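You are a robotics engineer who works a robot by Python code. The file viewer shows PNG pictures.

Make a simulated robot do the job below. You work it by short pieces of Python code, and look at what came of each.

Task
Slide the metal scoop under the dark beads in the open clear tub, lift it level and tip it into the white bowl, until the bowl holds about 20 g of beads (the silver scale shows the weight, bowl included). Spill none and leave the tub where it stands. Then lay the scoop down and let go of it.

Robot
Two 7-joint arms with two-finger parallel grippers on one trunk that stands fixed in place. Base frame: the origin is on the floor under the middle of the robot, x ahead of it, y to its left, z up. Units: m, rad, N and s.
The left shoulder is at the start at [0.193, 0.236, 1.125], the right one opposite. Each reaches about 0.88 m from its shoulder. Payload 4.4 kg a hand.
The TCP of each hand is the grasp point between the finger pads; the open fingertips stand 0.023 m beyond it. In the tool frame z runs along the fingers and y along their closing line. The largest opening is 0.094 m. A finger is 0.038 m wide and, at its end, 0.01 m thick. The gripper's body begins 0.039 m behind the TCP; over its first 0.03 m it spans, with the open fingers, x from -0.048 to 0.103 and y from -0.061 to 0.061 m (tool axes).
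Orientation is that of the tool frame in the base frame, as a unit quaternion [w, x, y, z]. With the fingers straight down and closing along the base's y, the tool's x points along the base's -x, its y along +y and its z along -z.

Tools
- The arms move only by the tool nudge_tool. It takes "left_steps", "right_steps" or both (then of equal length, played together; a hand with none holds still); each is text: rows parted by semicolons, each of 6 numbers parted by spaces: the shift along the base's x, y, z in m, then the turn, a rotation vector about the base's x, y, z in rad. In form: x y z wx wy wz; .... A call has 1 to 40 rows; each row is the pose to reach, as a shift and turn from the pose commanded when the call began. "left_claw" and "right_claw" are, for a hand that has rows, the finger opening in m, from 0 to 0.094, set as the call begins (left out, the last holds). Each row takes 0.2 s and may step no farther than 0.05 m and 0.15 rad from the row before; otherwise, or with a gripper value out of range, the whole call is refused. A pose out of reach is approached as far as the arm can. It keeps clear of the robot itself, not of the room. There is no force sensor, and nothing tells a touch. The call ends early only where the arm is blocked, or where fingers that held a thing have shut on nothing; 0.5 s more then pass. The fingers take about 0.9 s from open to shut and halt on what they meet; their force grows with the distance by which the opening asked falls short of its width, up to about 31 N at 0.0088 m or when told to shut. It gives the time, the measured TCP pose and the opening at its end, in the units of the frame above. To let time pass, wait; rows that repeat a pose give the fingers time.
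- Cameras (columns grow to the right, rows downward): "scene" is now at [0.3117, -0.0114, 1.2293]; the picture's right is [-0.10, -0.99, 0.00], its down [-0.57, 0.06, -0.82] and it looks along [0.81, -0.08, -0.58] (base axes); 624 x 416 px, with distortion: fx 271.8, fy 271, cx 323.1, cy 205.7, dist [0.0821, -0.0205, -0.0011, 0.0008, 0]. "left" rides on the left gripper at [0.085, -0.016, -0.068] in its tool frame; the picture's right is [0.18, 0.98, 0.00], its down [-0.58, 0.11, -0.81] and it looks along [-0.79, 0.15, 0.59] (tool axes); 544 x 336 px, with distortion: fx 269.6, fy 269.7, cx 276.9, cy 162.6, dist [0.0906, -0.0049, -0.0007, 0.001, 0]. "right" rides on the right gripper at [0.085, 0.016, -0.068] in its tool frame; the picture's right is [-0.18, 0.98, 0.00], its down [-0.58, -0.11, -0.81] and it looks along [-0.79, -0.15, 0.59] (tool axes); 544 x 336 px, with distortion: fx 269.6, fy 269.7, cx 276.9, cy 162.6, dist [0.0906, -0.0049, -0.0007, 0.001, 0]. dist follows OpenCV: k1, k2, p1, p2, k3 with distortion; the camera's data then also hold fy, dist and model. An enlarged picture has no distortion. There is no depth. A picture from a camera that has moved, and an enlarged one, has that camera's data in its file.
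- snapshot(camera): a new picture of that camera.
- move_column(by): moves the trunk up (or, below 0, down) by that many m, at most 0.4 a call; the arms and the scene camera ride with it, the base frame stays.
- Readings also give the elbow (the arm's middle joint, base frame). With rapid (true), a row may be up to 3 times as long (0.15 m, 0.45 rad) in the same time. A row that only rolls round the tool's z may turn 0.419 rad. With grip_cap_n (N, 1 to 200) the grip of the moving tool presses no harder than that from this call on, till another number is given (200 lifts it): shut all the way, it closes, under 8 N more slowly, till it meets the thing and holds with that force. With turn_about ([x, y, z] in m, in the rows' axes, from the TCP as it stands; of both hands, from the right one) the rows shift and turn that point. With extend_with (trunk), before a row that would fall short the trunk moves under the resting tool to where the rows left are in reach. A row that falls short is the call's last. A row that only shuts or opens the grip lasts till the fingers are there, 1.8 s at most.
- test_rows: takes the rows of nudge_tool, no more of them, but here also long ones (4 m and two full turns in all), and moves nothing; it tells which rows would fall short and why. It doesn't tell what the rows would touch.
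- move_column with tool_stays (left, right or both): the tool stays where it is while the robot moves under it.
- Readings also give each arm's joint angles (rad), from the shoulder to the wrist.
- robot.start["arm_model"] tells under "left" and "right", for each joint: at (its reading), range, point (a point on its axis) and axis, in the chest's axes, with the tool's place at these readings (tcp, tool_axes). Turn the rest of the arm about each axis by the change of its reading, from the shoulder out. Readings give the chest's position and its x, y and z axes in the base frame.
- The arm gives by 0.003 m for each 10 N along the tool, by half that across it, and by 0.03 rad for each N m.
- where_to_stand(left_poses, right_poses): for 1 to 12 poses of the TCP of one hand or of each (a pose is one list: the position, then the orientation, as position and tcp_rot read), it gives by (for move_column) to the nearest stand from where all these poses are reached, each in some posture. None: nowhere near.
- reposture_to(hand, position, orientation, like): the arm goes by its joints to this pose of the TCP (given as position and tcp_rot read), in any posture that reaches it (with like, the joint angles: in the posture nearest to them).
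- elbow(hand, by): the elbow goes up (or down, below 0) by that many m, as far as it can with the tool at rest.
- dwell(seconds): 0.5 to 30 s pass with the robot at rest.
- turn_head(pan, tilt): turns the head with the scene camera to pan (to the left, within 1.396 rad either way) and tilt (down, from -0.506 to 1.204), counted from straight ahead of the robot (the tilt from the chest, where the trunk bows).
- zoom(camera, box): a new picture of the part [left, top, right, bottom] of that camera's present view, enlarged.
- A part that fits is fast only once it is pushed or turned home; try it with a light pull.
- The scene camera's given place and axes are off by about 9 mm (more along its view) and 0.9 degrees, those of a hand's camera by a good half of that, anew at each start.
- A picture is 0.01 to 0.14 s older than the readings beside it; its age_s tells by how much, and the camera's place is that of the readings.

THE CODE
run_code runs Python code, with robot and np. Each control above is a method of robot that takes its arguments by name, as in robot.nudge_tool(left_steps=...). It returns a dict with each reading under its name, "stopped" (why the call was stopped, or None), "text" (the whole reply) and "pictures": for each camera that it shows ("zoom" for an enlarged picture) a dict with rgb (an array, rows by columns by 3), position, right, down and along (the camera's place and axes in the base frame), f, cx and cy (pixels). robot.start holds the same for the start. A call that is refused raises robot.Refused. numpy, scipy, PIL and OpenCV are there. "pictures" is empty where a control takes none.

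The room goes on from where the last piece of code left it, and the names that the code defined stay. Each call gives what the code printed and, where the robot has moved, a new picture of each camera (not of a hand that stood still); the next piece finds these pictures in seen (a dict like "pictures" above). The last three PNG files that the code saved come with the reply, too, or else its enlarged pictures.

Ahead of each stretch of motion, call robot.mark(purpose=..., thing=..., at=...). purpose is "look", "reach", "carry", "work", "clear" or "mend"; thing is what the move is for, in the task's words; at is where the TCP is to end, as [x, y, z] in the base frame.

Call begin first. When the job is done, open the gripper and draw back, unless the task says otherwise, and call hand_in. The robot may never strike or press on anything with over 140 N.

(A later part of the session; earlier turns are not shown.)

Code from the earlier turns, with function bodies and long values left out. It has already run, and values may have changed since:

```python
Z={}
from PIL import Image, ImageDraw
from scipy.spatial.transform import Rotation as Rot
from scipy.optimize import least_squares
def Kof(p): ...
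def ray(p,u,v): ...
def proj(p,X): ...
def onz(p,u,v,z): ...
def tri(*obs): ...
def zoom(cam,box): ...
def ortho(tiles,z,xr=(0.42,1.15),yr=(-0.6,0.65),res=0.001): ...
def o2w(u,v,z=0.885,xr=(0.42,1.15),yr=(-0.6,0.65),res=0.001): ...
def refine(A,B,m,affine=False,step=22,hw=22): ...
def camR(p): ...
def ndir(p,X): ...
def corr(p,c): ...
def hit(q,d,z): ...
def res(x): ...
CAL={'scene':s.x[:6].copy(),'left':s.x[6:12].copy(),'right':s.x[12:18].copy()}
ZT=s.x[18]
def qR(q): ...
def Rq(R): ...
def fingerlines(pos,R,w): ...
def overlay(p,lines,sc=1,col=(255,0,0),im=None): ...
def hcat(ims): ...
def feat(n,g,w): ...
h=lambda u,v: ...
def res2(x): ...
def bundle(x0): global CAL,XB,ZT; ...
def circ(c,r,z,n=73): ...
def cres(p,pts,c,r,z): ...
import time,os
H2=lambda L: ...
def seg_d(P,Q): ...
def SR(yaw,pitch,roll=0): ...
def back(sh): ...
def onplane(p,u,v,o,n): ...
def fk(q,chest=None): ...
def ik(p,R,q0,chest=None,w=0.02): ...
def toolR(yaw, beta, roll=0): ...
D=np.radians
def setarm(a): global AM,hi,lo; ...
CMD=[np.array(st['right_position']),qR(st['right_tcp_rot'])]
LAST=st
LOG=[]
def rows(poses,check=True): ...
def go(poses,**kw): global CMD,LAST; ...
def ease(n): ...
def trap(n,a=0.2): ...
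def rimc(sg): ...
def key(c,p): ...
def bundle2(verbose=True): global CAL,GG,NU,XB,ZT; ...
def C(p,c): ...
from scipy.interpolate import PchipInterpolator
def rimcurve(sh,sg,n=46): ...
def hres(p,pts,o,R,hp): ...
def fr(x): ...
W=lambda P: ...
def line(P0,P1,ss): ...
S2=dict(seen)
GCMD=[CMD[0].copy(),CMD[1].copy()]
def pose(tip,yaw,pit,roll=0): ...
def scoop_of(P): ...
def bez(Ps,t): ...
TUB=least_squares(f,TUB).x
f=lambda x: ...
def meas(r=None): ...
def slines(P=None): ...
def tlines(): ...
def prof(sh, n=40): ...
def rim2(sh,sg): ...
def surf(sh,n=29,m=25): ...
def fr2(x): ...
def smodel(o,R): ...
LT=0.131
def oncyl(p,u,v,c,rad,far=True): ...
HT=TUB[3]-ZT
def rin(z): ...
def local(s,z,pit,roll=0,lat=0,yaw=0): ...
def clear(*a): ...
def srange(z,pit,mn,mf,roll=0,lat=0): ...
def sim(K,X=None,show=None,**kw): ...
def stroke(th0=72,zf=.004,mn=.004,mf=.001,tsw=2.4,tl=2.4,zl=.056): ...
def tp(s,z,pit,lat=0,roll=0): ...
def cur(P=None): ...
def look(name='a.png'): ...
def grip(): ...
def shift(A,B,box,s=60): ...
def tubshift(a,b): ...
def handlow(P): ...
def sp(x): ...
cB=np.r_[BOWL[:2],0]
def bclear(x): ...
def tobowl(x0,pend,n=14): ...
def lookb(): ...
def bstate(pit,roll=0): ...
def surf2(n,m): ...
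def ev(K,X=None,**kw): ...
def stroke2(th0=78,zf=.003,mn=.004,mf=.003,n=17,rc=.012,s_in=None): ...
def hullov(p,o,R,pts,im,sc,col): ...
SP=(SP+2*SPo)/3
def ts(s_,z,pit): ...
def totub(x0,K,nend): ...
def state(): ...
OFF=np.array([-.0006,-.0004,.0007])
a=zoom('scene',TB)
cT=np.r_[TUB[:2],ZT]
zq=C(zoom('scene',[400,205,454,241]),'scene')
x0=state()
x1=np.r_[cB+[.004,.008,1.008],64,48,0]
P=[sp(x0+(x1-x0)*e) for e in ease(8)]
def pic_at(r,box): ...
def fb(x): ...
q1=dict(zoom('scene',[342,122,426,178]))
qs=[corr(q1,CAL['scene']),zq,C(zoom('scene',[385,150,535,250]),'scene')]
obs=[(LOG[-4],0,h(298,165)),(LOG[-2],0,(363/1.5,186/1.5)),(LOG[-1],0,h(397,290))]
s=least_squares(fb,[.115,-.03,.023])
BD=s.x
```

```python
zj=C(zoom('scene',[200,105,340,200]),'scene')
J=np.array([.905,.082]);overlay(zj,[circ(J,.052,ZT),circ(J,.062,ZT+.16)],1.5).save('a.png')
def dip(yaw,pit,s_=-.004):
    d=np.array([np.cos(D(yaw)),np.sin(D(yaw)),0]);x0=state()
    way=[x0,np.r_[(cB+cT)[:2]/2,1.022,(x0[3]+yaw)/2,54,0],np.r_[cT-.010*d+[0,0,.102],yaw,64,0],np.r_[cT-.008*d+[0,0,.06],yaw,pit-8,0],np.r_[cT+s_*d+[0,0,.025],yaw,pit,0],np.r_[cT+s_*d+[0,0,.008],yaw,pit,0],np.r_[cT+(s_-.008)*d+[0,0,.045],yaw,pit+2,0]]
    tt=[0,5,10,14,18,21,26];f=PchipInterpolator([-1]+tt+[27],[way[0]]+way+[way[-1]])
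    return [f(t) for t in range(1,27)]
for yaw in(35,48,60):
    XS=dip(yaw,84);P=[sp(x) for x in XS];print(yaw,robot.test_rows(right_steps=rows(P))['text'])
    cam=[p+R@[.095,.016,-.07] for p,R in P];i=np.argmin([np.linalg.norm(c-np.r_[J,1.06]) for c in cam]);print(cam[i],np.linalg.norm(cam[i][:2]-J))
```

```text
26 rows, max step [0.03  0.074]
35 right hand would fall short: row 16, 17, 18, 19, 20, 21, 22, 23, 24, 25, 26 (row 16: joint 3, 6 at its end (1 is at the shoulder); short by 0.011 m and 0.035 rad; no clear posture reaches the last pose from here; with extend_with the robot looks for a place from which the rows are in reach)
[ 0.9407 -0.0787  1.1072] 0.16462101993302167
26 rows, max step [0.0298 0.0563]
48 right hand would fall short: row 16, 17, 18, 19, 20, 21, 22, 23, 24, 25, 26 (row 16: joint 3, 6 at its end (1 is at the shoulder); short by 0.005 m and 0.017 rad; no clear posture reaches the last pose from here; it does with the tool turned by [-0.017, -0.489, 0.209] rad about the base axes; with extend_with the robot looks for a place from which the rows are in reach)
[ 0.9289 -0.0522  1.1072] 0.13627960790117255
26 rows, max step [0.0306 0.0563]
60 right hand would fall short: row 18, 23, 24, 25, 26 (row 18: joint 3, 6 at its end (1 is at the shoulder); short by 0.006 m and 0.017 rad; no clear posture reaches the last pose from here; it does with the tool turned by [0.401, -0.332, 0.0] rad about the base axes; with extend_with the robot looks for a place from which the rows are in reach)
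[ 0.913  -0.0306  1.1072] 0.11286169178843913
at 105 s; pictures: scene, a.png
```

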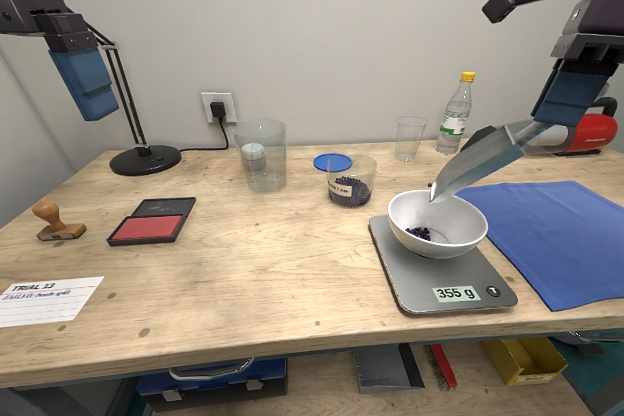

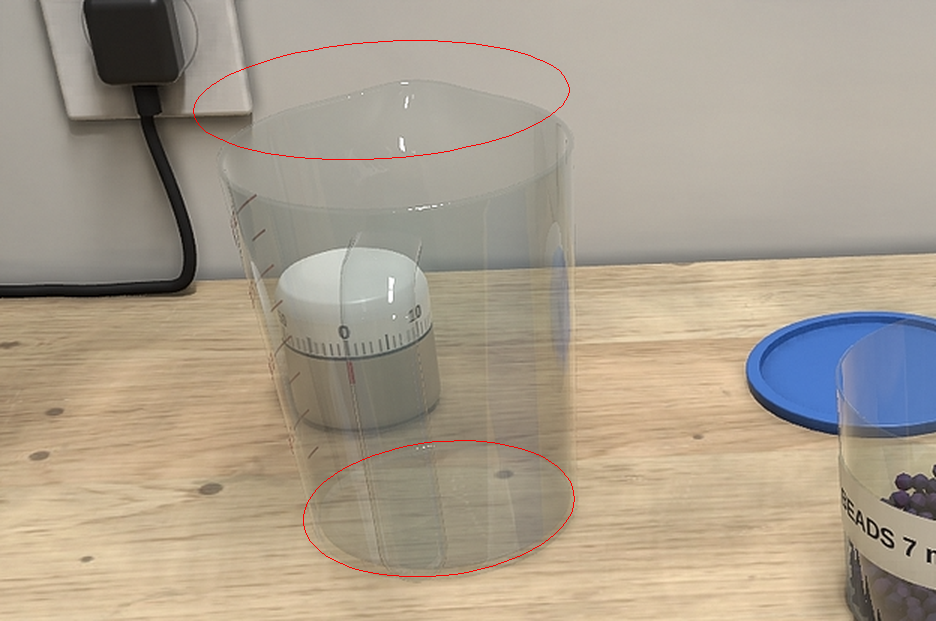

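```python
for yaw in(70,80,90):
    XS=dip(yaw,84);P=[sp(x) for x in XS];print(yaw,robot.test_rows(right_steps=rows(P))['text'])
    q=np.array(LAST['right_joint angles'])
    for i in(9,13,17,20,25):
        q,e1,e2=ik(*P[i],q);print(i,q.round(2),round(e1,4),fk(q)[2][5])
    o,R=scoop_of(P[20]);print('bead at',o+R@BD-cT)
print([round(oncyl(C(zoom('scene',[250,120,490,280]),'scene'),*h(*uv),TUB[:2],.045)[2]-ZT,3) for uv in[(462,303),(493,294),(520,298),(550,303),(578,312)]])
```

```text
26 rows, max step [0.0316 0.0563]
70 every row is in reach
9 [ 2.46  0.83 -1.83  0.94 -1.06  1.85 -0.51] 0.0 [ 0.8242 -0.151   1.3431]
13 [ 2.43  0.61 -1.96  0.75 -1.08  1.94 -0.55] 0.0 [ 0.8492 -0.0824  1.2978]
17 [ 2.36  0.42 -2.07  0.52 -1.09  2.01 -0.64] 0.0 [ 0.8664 -0.0351  1.2525]
20 [ 2.34  0.44 -2.    0.56 -1.15  1.99 -0.6 ] 0.0 [ 0.8664 -0.0351  1.2355]
25 [ 2.42  0.34 -2.42  0.42 -0.81  2.01 -0.75] 0.0001 [ 0.8674 -0.032   1.2689]
bead at [0.0267 0.0043 0.0177]
26 rows, max step [0.0329 0.0563]
80 every row is in reach
9 [ 2.46  0.8  -1.84  0.9  -1.1   1.84 -0.71] 0.0 [ 0.83   -0.1494  1.3431]
13 [ 2.44  0.63 -1.95  0.79 -1.14  1.9  -0.7 ] 0.0 [ 0.8427 -0.0775  1.2978]
17 [ 2.39  0.48 -2.    0.68 -1.19  1.94 -0.71] 0.0 [ 0.8514 -0.028   1.2525]
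20 [ 2.37  0.49 -2.    0.7  -1.19  1.92 -0.68] 0.0 [ 0.8514 -0.028   1.2355]
25 [ 2.41  0.46 -2.02  0.62 -1.2   1.98 -0.75] 0.0 [ 0.852  -0.0247  1.2689]
bead at [0.0255 0.0089 0.0177]
26 rows, max step [0.0344 0.0679]
90 every row is in reach
9 [ 2.45  0.78 -1.83  0.85 -1.14  1.83 -0.91] 0.0 [ 0.8355 -0.1469  1.3431]
13 [ 2.44  0.65 -1.92  0.85 -1.21  1.85 -0.84] 0.0 [ 0.8355 -0.0739  1.2979]
17 [ 2.41  0.53 -1.98  0.81 -1.25  1.87 -0.79] 0.0 [ 0.8355 -0.0236  1.2525]
20 [ 2.39  0.54 -1.97  0.83 -1.26  1.85 -0.77] 0.0 [ 0.8355 -0.0236  1.2355]
25 [ 2.44  0.52 -2.    0.77 -1.26  1.9  -0.83] 0.0 [ 0.8355 -0.0203  1.2689]
bead at [0.0235 0.0133 0.0177]
[np.float64(0.029), np.float64(0.029), np.float64(0.026), np.float64(0.025), np.float64(0.023)]
at 105 s; pictures: scene, 197_zoom.png, 198_zoom.png, 199_zoom.png
```

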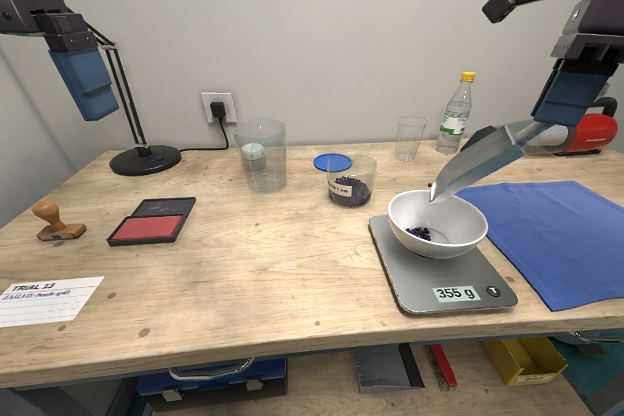

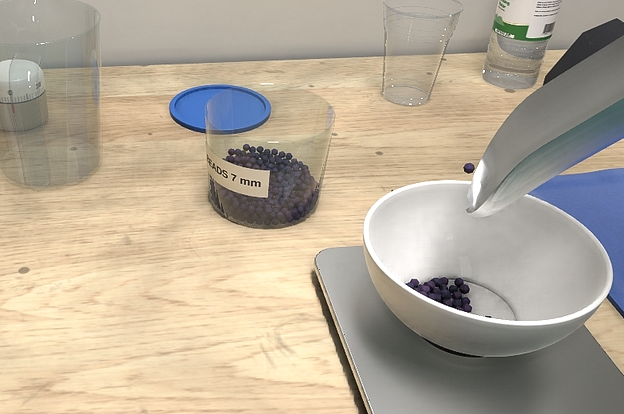

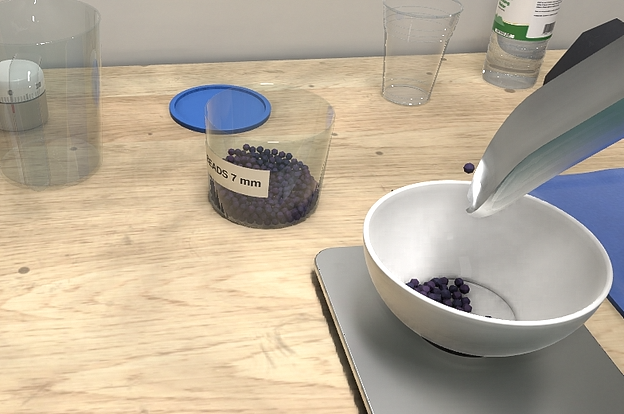

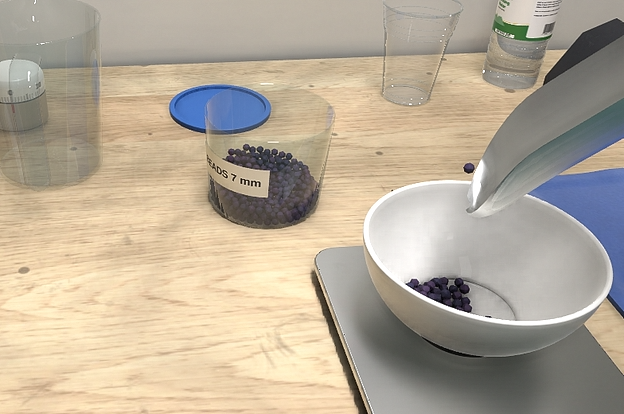

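```python
XS=dip(80,84);P=[sp(x) for x in XS]
def tclear(x):
    o,R=scoop_of(pose(x[:3],*x[3:]));X=o+SP@R.T-cT;m=X[:,2]<HT+.003;return round(np.abs(rin(X[m,2])-np.hypot(X[m,0],X[m,1])).min(),4) if m.any() else 1
cl=[tclear(x) for x in XS];print(min(cl),min(bclear(x)[0] for x in XS))
if min(cl)>.004:
    robot.mark(purpose='mend',thing='last bead on the scoop, back into the tub',at=[float(v) for v in P[-1][0]]);r=go(P);time.sleep(1)
    a,b=look();w=tubshift(a,b);overlay(zoom('left',[0,60,110,150]),[],2).save('c.png')
```

```text
0.0084 0.0356
26 rows, max step [0.0329 0.0563]
t: 111.1
left_position: [0.5624, 0.2207, 1.1986]
left_tcp_rot: [0.0, 0.0, 1.0, 0.0]
left_width: 0.094
left_joint angles: [1.904, 1.33, -0.721, 2.018, 2.004, -2.012, 1.271]
left_elbow: [0.4428, 0.5061, 1.2009]
right_position: [0.8211, -0.1083, 1.1316]
right_tcp_rot: [0.167, 0.785, 0.548, -0.236]
right_width: 0.0219
right_joint angles: [2.396, 0.463, -1.984, 0.625, -1.232, 1.997, -0.747]
right_elbow: [0.5447, -0.1825, 1.2571]
right joints allow a turn about the tool's z of: [3.84, -2.269]
trunk travel left (down, up): [-0.126, 0.262]
chest position: [0.1451, 0.0008, 1.1183]
chest axes: [[0.8968, 0.0001, -0.4424], [0.0, 1.0, 0.0001], [0.4424, -0.0001, 0.8968]]
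head pan, tilt: [-0.103, 0.616]
err [-0.0008  0.0014 -0.0027] [0.0049 0.0034 0.0018]
scene [-24.1399  -8.1938] [ 1.3153 -0.9315] 0.94 [0.0061 0.0089 0.    ] s,lat 0.010695928823581958 0.0014194284259042087
left [26.9045 14.4873] [-1.4914  0.2433] 0.93 [0.0061 0.0088 0.    ] s,lat 0.010628761201421814 0.001300673468638029
at 111 s; pictures: scene, right, a.png, b.png, c.png
```

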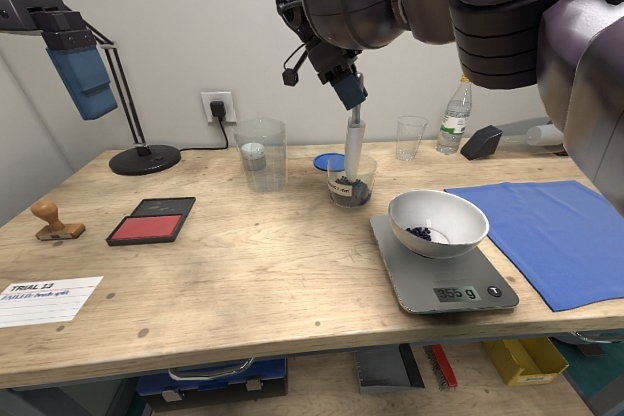

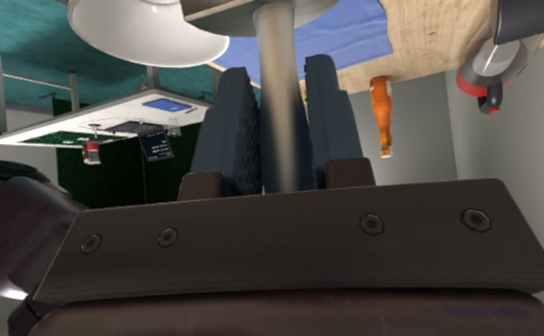

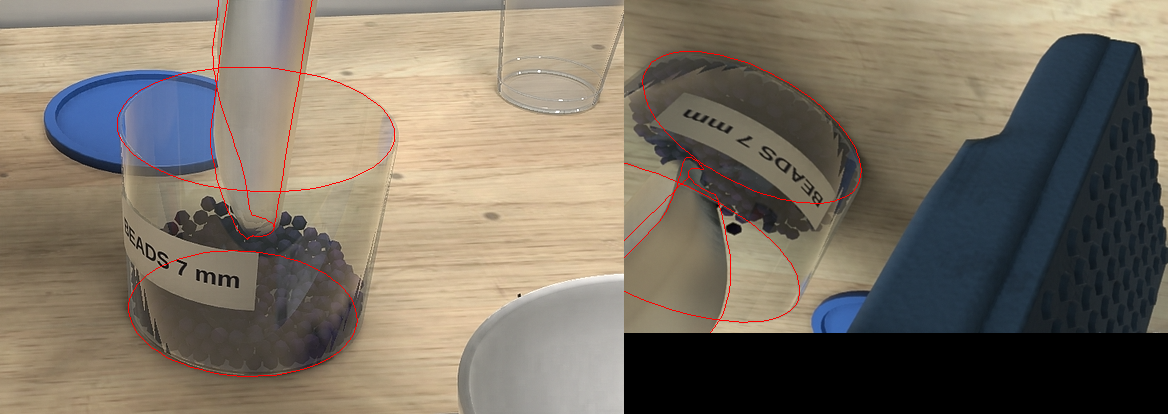

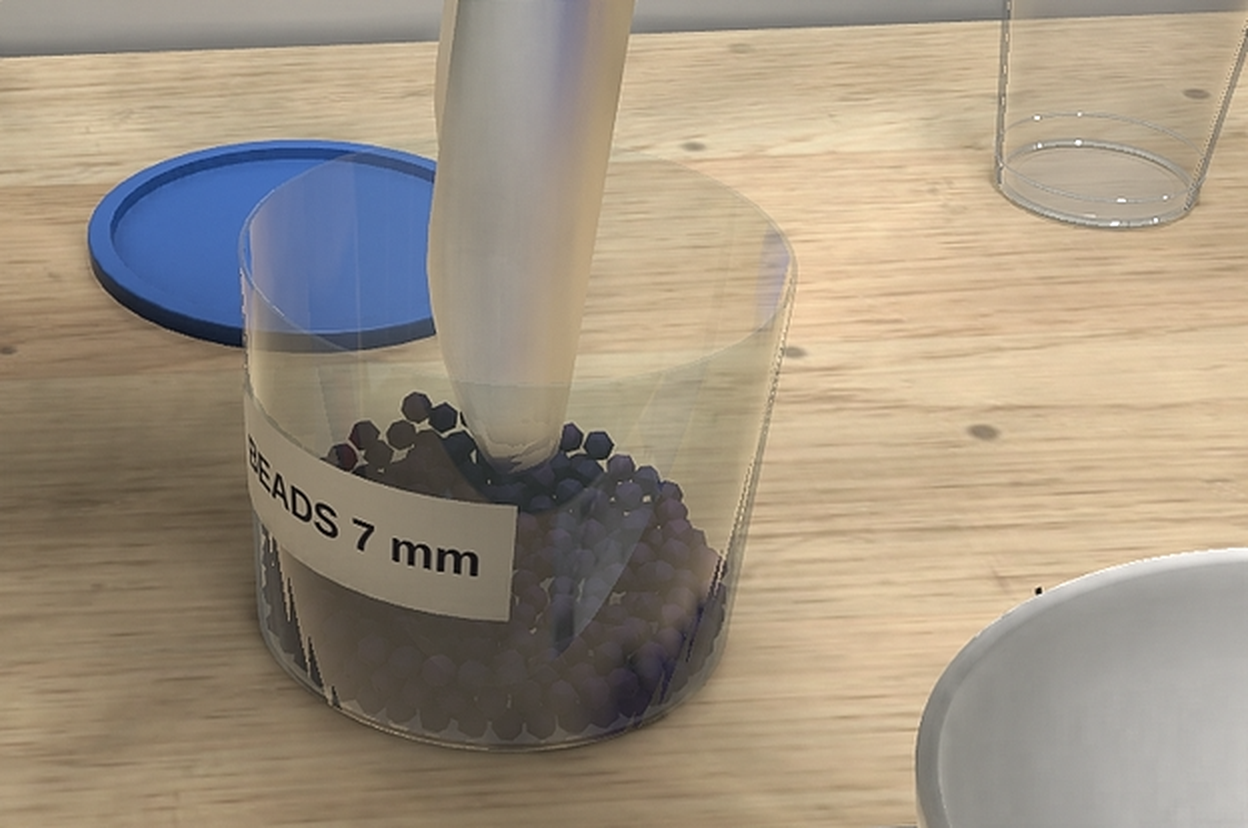

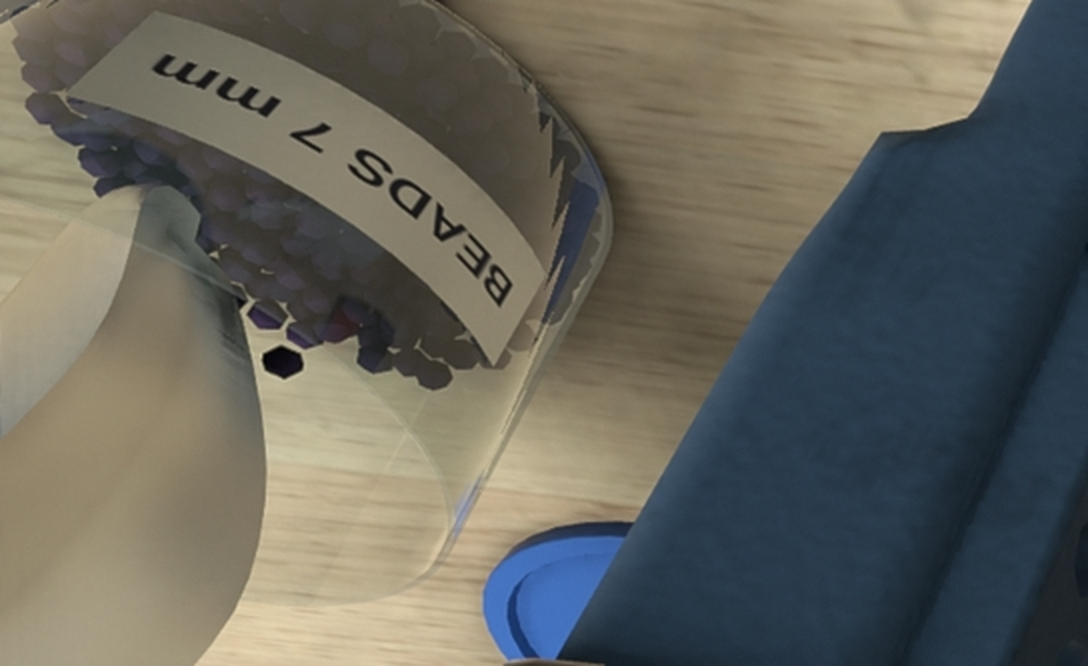

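```python
o,R=scoop_of(GCMD);tipG=o+R@[LT,0,0];eG=np.degrees(Rot.from_matrix(R).as_euler('ZYX'));xG=np.r_[tipG-OFF,eG];print(xG)
x0=state();d=np.array([np.cos(D(74)),np.sin(D(74)),0])
way=[x0,np.r_[cT-.006*d+[0,0,.108],74,66,0],np.r_[.79,-.04,1.035,55,42,-3],np.r_[.755,.11,1.0,31,11,-9],xG+[0,0,.045,0,0,0]]
tt=[0,6,11,18,23];f=PchipInterpolator([-1]+tt+[24],[way[0]]+way+[way[-1]])
XS=[f(t) for t in range(1,24)];P=[sp(x) for x in XS]
print([tclear(x) for x in XS[:7]],min(bclear(x)[0] for x in XS),min(bclear(x)[1] for x in XS))
q=np.array(LAST['right_joint angles'])
for p,R in P[::2]:
    q,e1,e2=ik(p,R,q);print(p,'cam',p+R@[.095,.016,-.07],'elbow',fk(q)[2][3])
tr=robot.test_rows(right_steps=rows(P))['text'];print(tr)
```

```text
[  0.7438   0.1655   0.9007  22.7893   0.261  -10.1414]
[np.float64(0.0145), np.float64(0.0166), np.float64(0.0209), np.float64(0.0372), 1, 1, 1] 0.1179 0.0152
[ 0.8215 -0.1125  1.1383] cam [ 0.8775 -0.0077  1.1456] elbow [ 0.5429 -0.1884  1.2618]
[ 0.818  -0.1309  1.1616] cam [ 0.8766 -0.0291  1.1809] elbow [ 0.5374 -0.2185  1.2824]
[ 0.8109 -0.156   1.1861] cam [ 0.8731 -0.0611  1.2221] elbow [ 0.5276 -0.264   1.3015]
[ 0.798  -0.1726  1.1959] cam [ 0.8643 -0.0882  1.2475] elbow [ 0.5159 -0.3137  1.3081]
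[ 0.7644 -0.1619  1.1963] cam [ 0.8354 -0.0952  1.2648] elbow [ 0.4993 -0.3723  1.3011]
[ 0.7233 -0.1358  1.1845] cam [ 0.7936 -0.0888  1.2683] elbow [ 0.4867 -0.4185  1.2774]
[ 0.6837 -0.1001  1.1587] cam [ 0.747  -0.0712  1.2554] elbow [ 0.483  -0.4427  1.2492]
[ 0.6444 -0.0507  1.123 ] cam [ 0.6953 -0.038   1.23  ] elbow [ 0.495  -0.4376  1.2258]
[0.6131 0.0002 1.0853] cam [0.6499 0.0013 1.1985] elbow [ 0.5203 -0.4019  1.2109]
[0.5926 0.041  1.0491] cam [0.6177 0.0346 1.1653] elbow [ 0.5427 -0.3538  1.2017]
[0.577  0.0789 1.0036] cam [0.5911 0.0671 1.1212] elbow [ 0.5594 -0.2935  1.1927]
[0.5707 0.0965 0.98  ] cam [0.5797 0.0828 1.098 ] elbow [ 0.5635 -0.2599  1.1908]
23 rows, max step [0.0371 0.1116]
every row is in reach
at 111 s; pictures: scene
```

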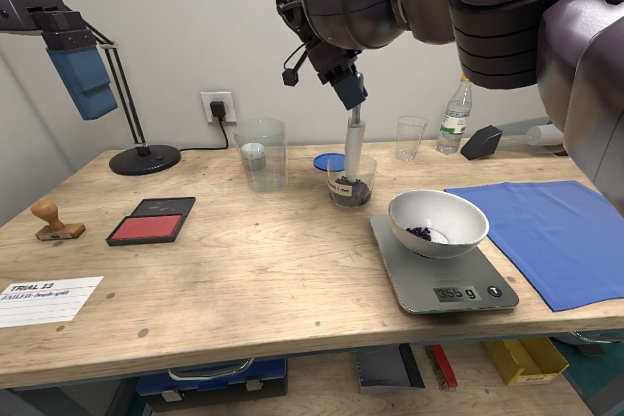

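```python
robot.mark(purpose='carry',thing='metal scoop',at=[float(v) for v in GCMD[0]]);r=go(P)
if r['stopped'] is None and r['right_elbow'][2]>1.15:
    r=go(line(CMD,(GCMD[0]+[0,0,.0003],GCMD[1]),ease(6)))
g=zoom('right',[0,0,400,247]);hcat([Image.fromarray(S2['right']['rgb']),Image.fromarray(robot.snapshot(camera='right')['pictures']['right']['rgb'])]).save('a.png')
hcat([Image.fromarray(Z['l_scoop']['rgb']),Image.fromarray(zoom('left',[130,0,290,100])['rgb'])]).save('b.png')
```

```text
23 rows, max step [0.0371 0.1116]
t: 116.5
left_position: [0.562, 0.221, 1.199]
left_tcp_rot: [0.0, 0.0, 1.0, 0.0]
left_width: 0.094
left_joint angles: [1.902, 1.33, -0.721, 2.018, 2.002, -2.012, 1.271]
left_elbow: [0.4428, 0.5061, 1.2009]
right_position: [0.5718, 0.0972, 0.98]
right_tcp_rot: [-0.081, 0.884, 0.167, 0.43]
right_width: 0.0219
right_joint angles: [2.405, 0.578, -1.855, 2.182, -2.436, 1.248, 2.086]
right_elbow: [0.5427, -0.2257, 1.2723]
right joints allow a turn about the tool's z of: [1.745, -5.76]
trunk travel left (down, up): [-0.126, 0.262]
chest position: [0.1448, 0.0009, 1.1186]
chest axes: [[0.8973, 0.0, -0.4415], [0.0, 1.0, 0.0], [0.4415, 0.0, 0.8973]]
head pan, tilt: [-0.103, 0.616]
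err [ 0.0011  0.0007 -0.    ] [-0.0012  0.0019 -0.0038]
6 rows, max step [0.0108 0.    ]
t: 118.0
left_position: [0.5619, 0.2208, 1.199]
left_tcp_rot: [0.0, 0.0, 1.0, 0.0]
left_width: 0.094
left_joint angles: [1.901, 1.33, -0.721, 2.018, 2.002, -2.012, 1.269]
left_elbow: [0.4428, 0.5061, 1.2009]
right_position: [0.5701, 0.0964, 0.9354]
right_tcp_rot: [-0.081, 0.882, 0.168, 0.432]
right_width: 0.0219
right_joint angles: [2.321, 0.525, -1.904, 2.157, -2.546, 1.276, 2.138]
right_elbow: [0.5527, -0.2145, 1.2362]
right joints allow a turn about the tool's z of: [1.571, -1.92]
trunk travel left (down, up): [-0.126, 0.262]
chest position: [0.1446, 0.0003, 1.1184]
chest axes: [[0.8978, 0.0, -0.4404], [0.0, 1.0, 0.0], [0.4404, 0.0, 0.8978]]
head pan, tilt: [-0.103, 0.616]
err [-0.0006 -0.0001  0.0001] [-0.001  -0.0035 -0.0017]
at 118 s; pictures: scene, right, a.png, b.png
```

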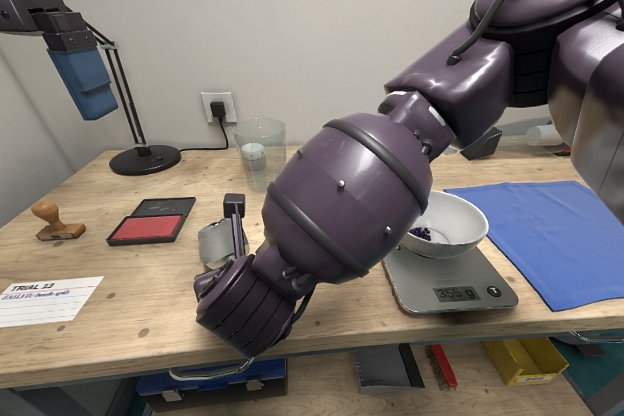

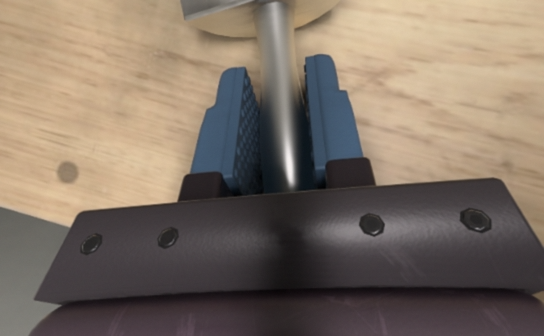

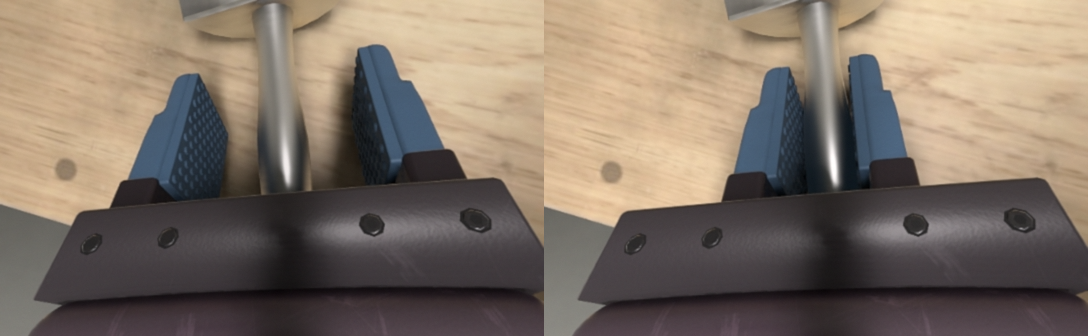

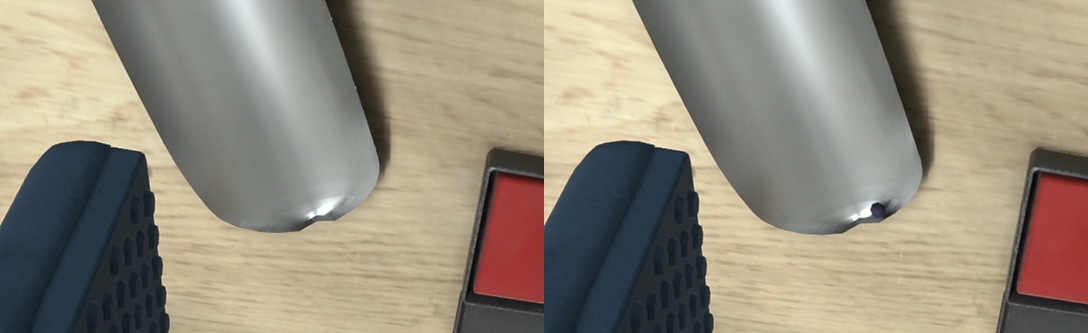

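```python
pend=GCMD[0]+np.array([-.01,-.06,.15])
robot.mark(purpose='clear',thing='metal scoop',at=[float(v) for v in pend])
r=go([(GCMD[0]+[0,0,-.0007],GCMD[1])],right_claw=0.07)
if r['right_width']>.06:
    p0=CMD[0].copy();R0=CMD[1].copy()
    P=[(bez([p0,p0+[-.005,-.002,.11],pend],e),R0) for e in ease(8)]
    tr=robot.test_rows(right_steps=rows(P))['text'];print(tr)
    if 'every row' in tr: r=go(P)
hcat([overlay(zoom('scene',[180,200,284,310]),[],1),overlay(zoom('scene',[425,275,495,312]),[],1)]).save('a.png')
hcat([Image.fromarray(zoom('left',[130,0,290,100])['rgb']),Image.fromarray(zoom('left',[0,0,240,170])['rgb'])]).save('b.png')
overlay(zoom('scene',[270,140,570,340]),[],2).save('c.png')
```

```text
1 rows, max step [0.001 0.   ]
t: 119.4
left_position: [0.5618, 0.221, 1.199]
left_tcp_rot: [0.0, 0.0, 1.0, 0.0]
left_width: 0.094
left_joint angles: [1.901, 1.33, -0.721, 2.018, 2.002, -2.012, 1.269]
left_elbow: [0.4428, 0.5061, 1.2009]
right_position: [0.5704, 0.0963, 0.9337]
right_tcp_rot: [-0.08, 0.882, 0.168, 0.432]
right_width: 0.0705
right_joint angles: [2.328, 0.52, -1.915, 2.155, -2.546, 1.272, 2.147]
right_elbow: [0.5512, -0.2134, 1.2377]
right joints allow a turn about the tool's z of: [1.571, -1.92]
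trunk travel left (down, up): [-0.126, 0.262]
chest position: [0.1444, 0.0005, 1.1184]
chest axes: [[0.8979, -0.0001, -0.4402], [0.0, 1.0, -0.0002], [0.4402, 0.0001, 0.8979]]
head pan, tilt: [-0.103, 0.616]
err [-0.0003 -0.0002 -0.0006] [-0.0028 -0.0039 -0.0025]
8 rows, max step [0.0314 0.    ]
every row is in reach
8 rows, max step [0.0314 0.    ]
t: 121.3
left_position: [0.5624, 0.2209, 1.1983]
left_tcp_rot: [-0.001, 0.0, 1.0, 0.0]
left_width: 0.094
left_joint angles: [1.902, 1.33, -0.721, 2.018, 2.002, -2.012, 1.271]
left_elbow: [0.4446, 0.5064, 1.1988]
right_position: [0.5594, 0.0366, 1.0841]
right_tcp_rot: [-0.081, 0.883, 0.169, 0.431]
right_width: 0.0705
right_joint angles: [2.594, 0.852, -1.791, 2.346, -2.225, 1.183, 1.943]
right_elbow: [0.4928, -0.3109, 1.3434]
right joints allow a turn about the tool's z of: [1.92, -5.236]
trunk travel left (down, up): [-0.126, 0.262]
chest position: [0.1445, 0.0014, 1.118]
chest axes: [[0.8969, 0.0001, -0.4422], [-0.0001, 1.0, 0.0], [0.4422, 0.0, 0.8969]]
head pan, tilt: [-0.103, 0.616]
err [-0.0013  0.0001 -0.0009] [-0.0024 -0.0011 -0.0001]
at 122 s; pictures: scene, right, a.png, b.png, c.png
```

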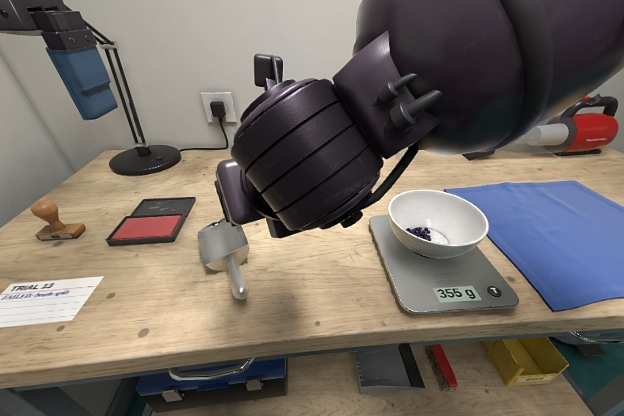

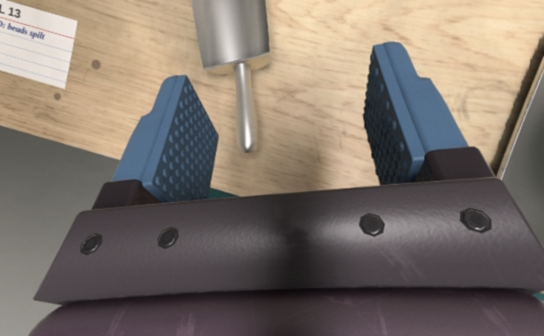

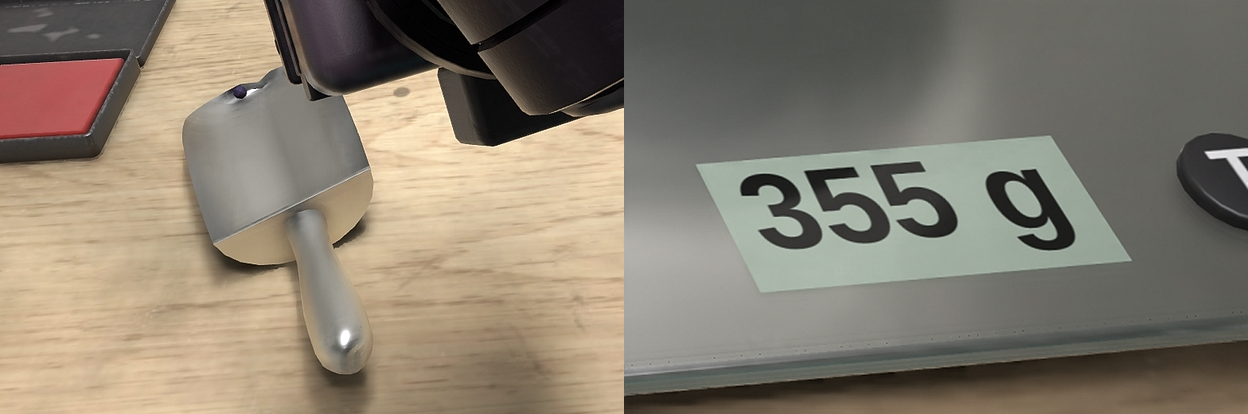

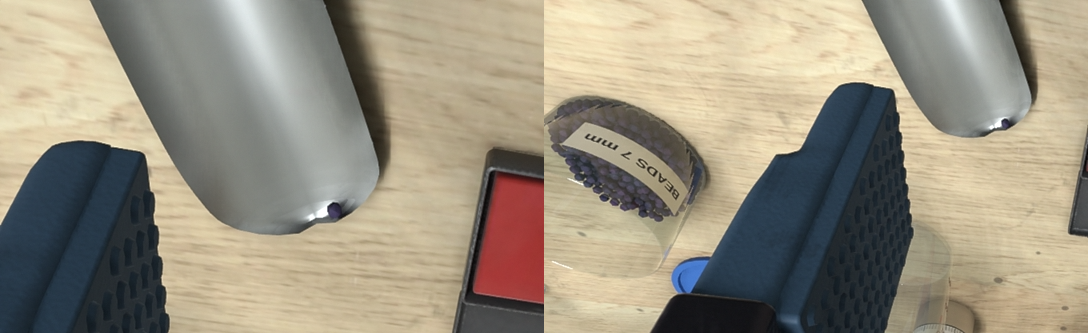

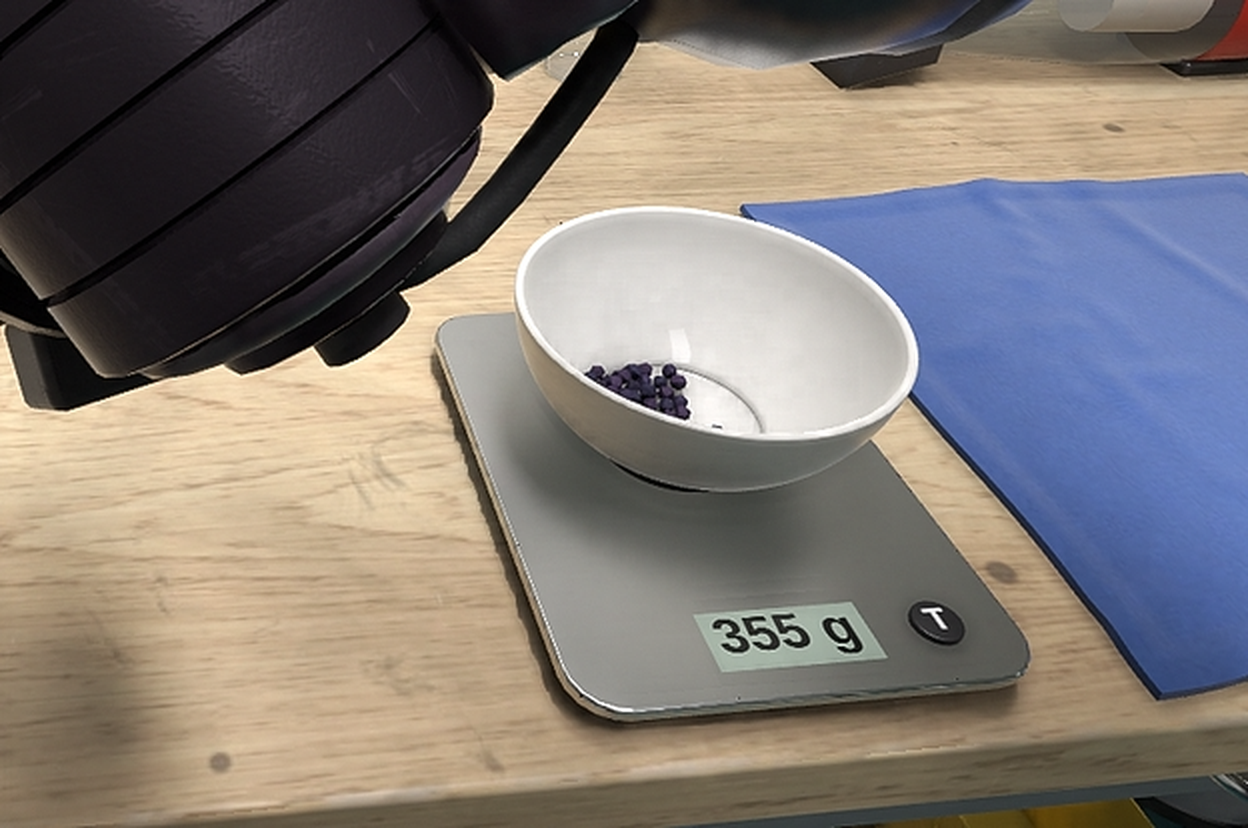

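Request:
hand_in()

```text
Handed in.
```

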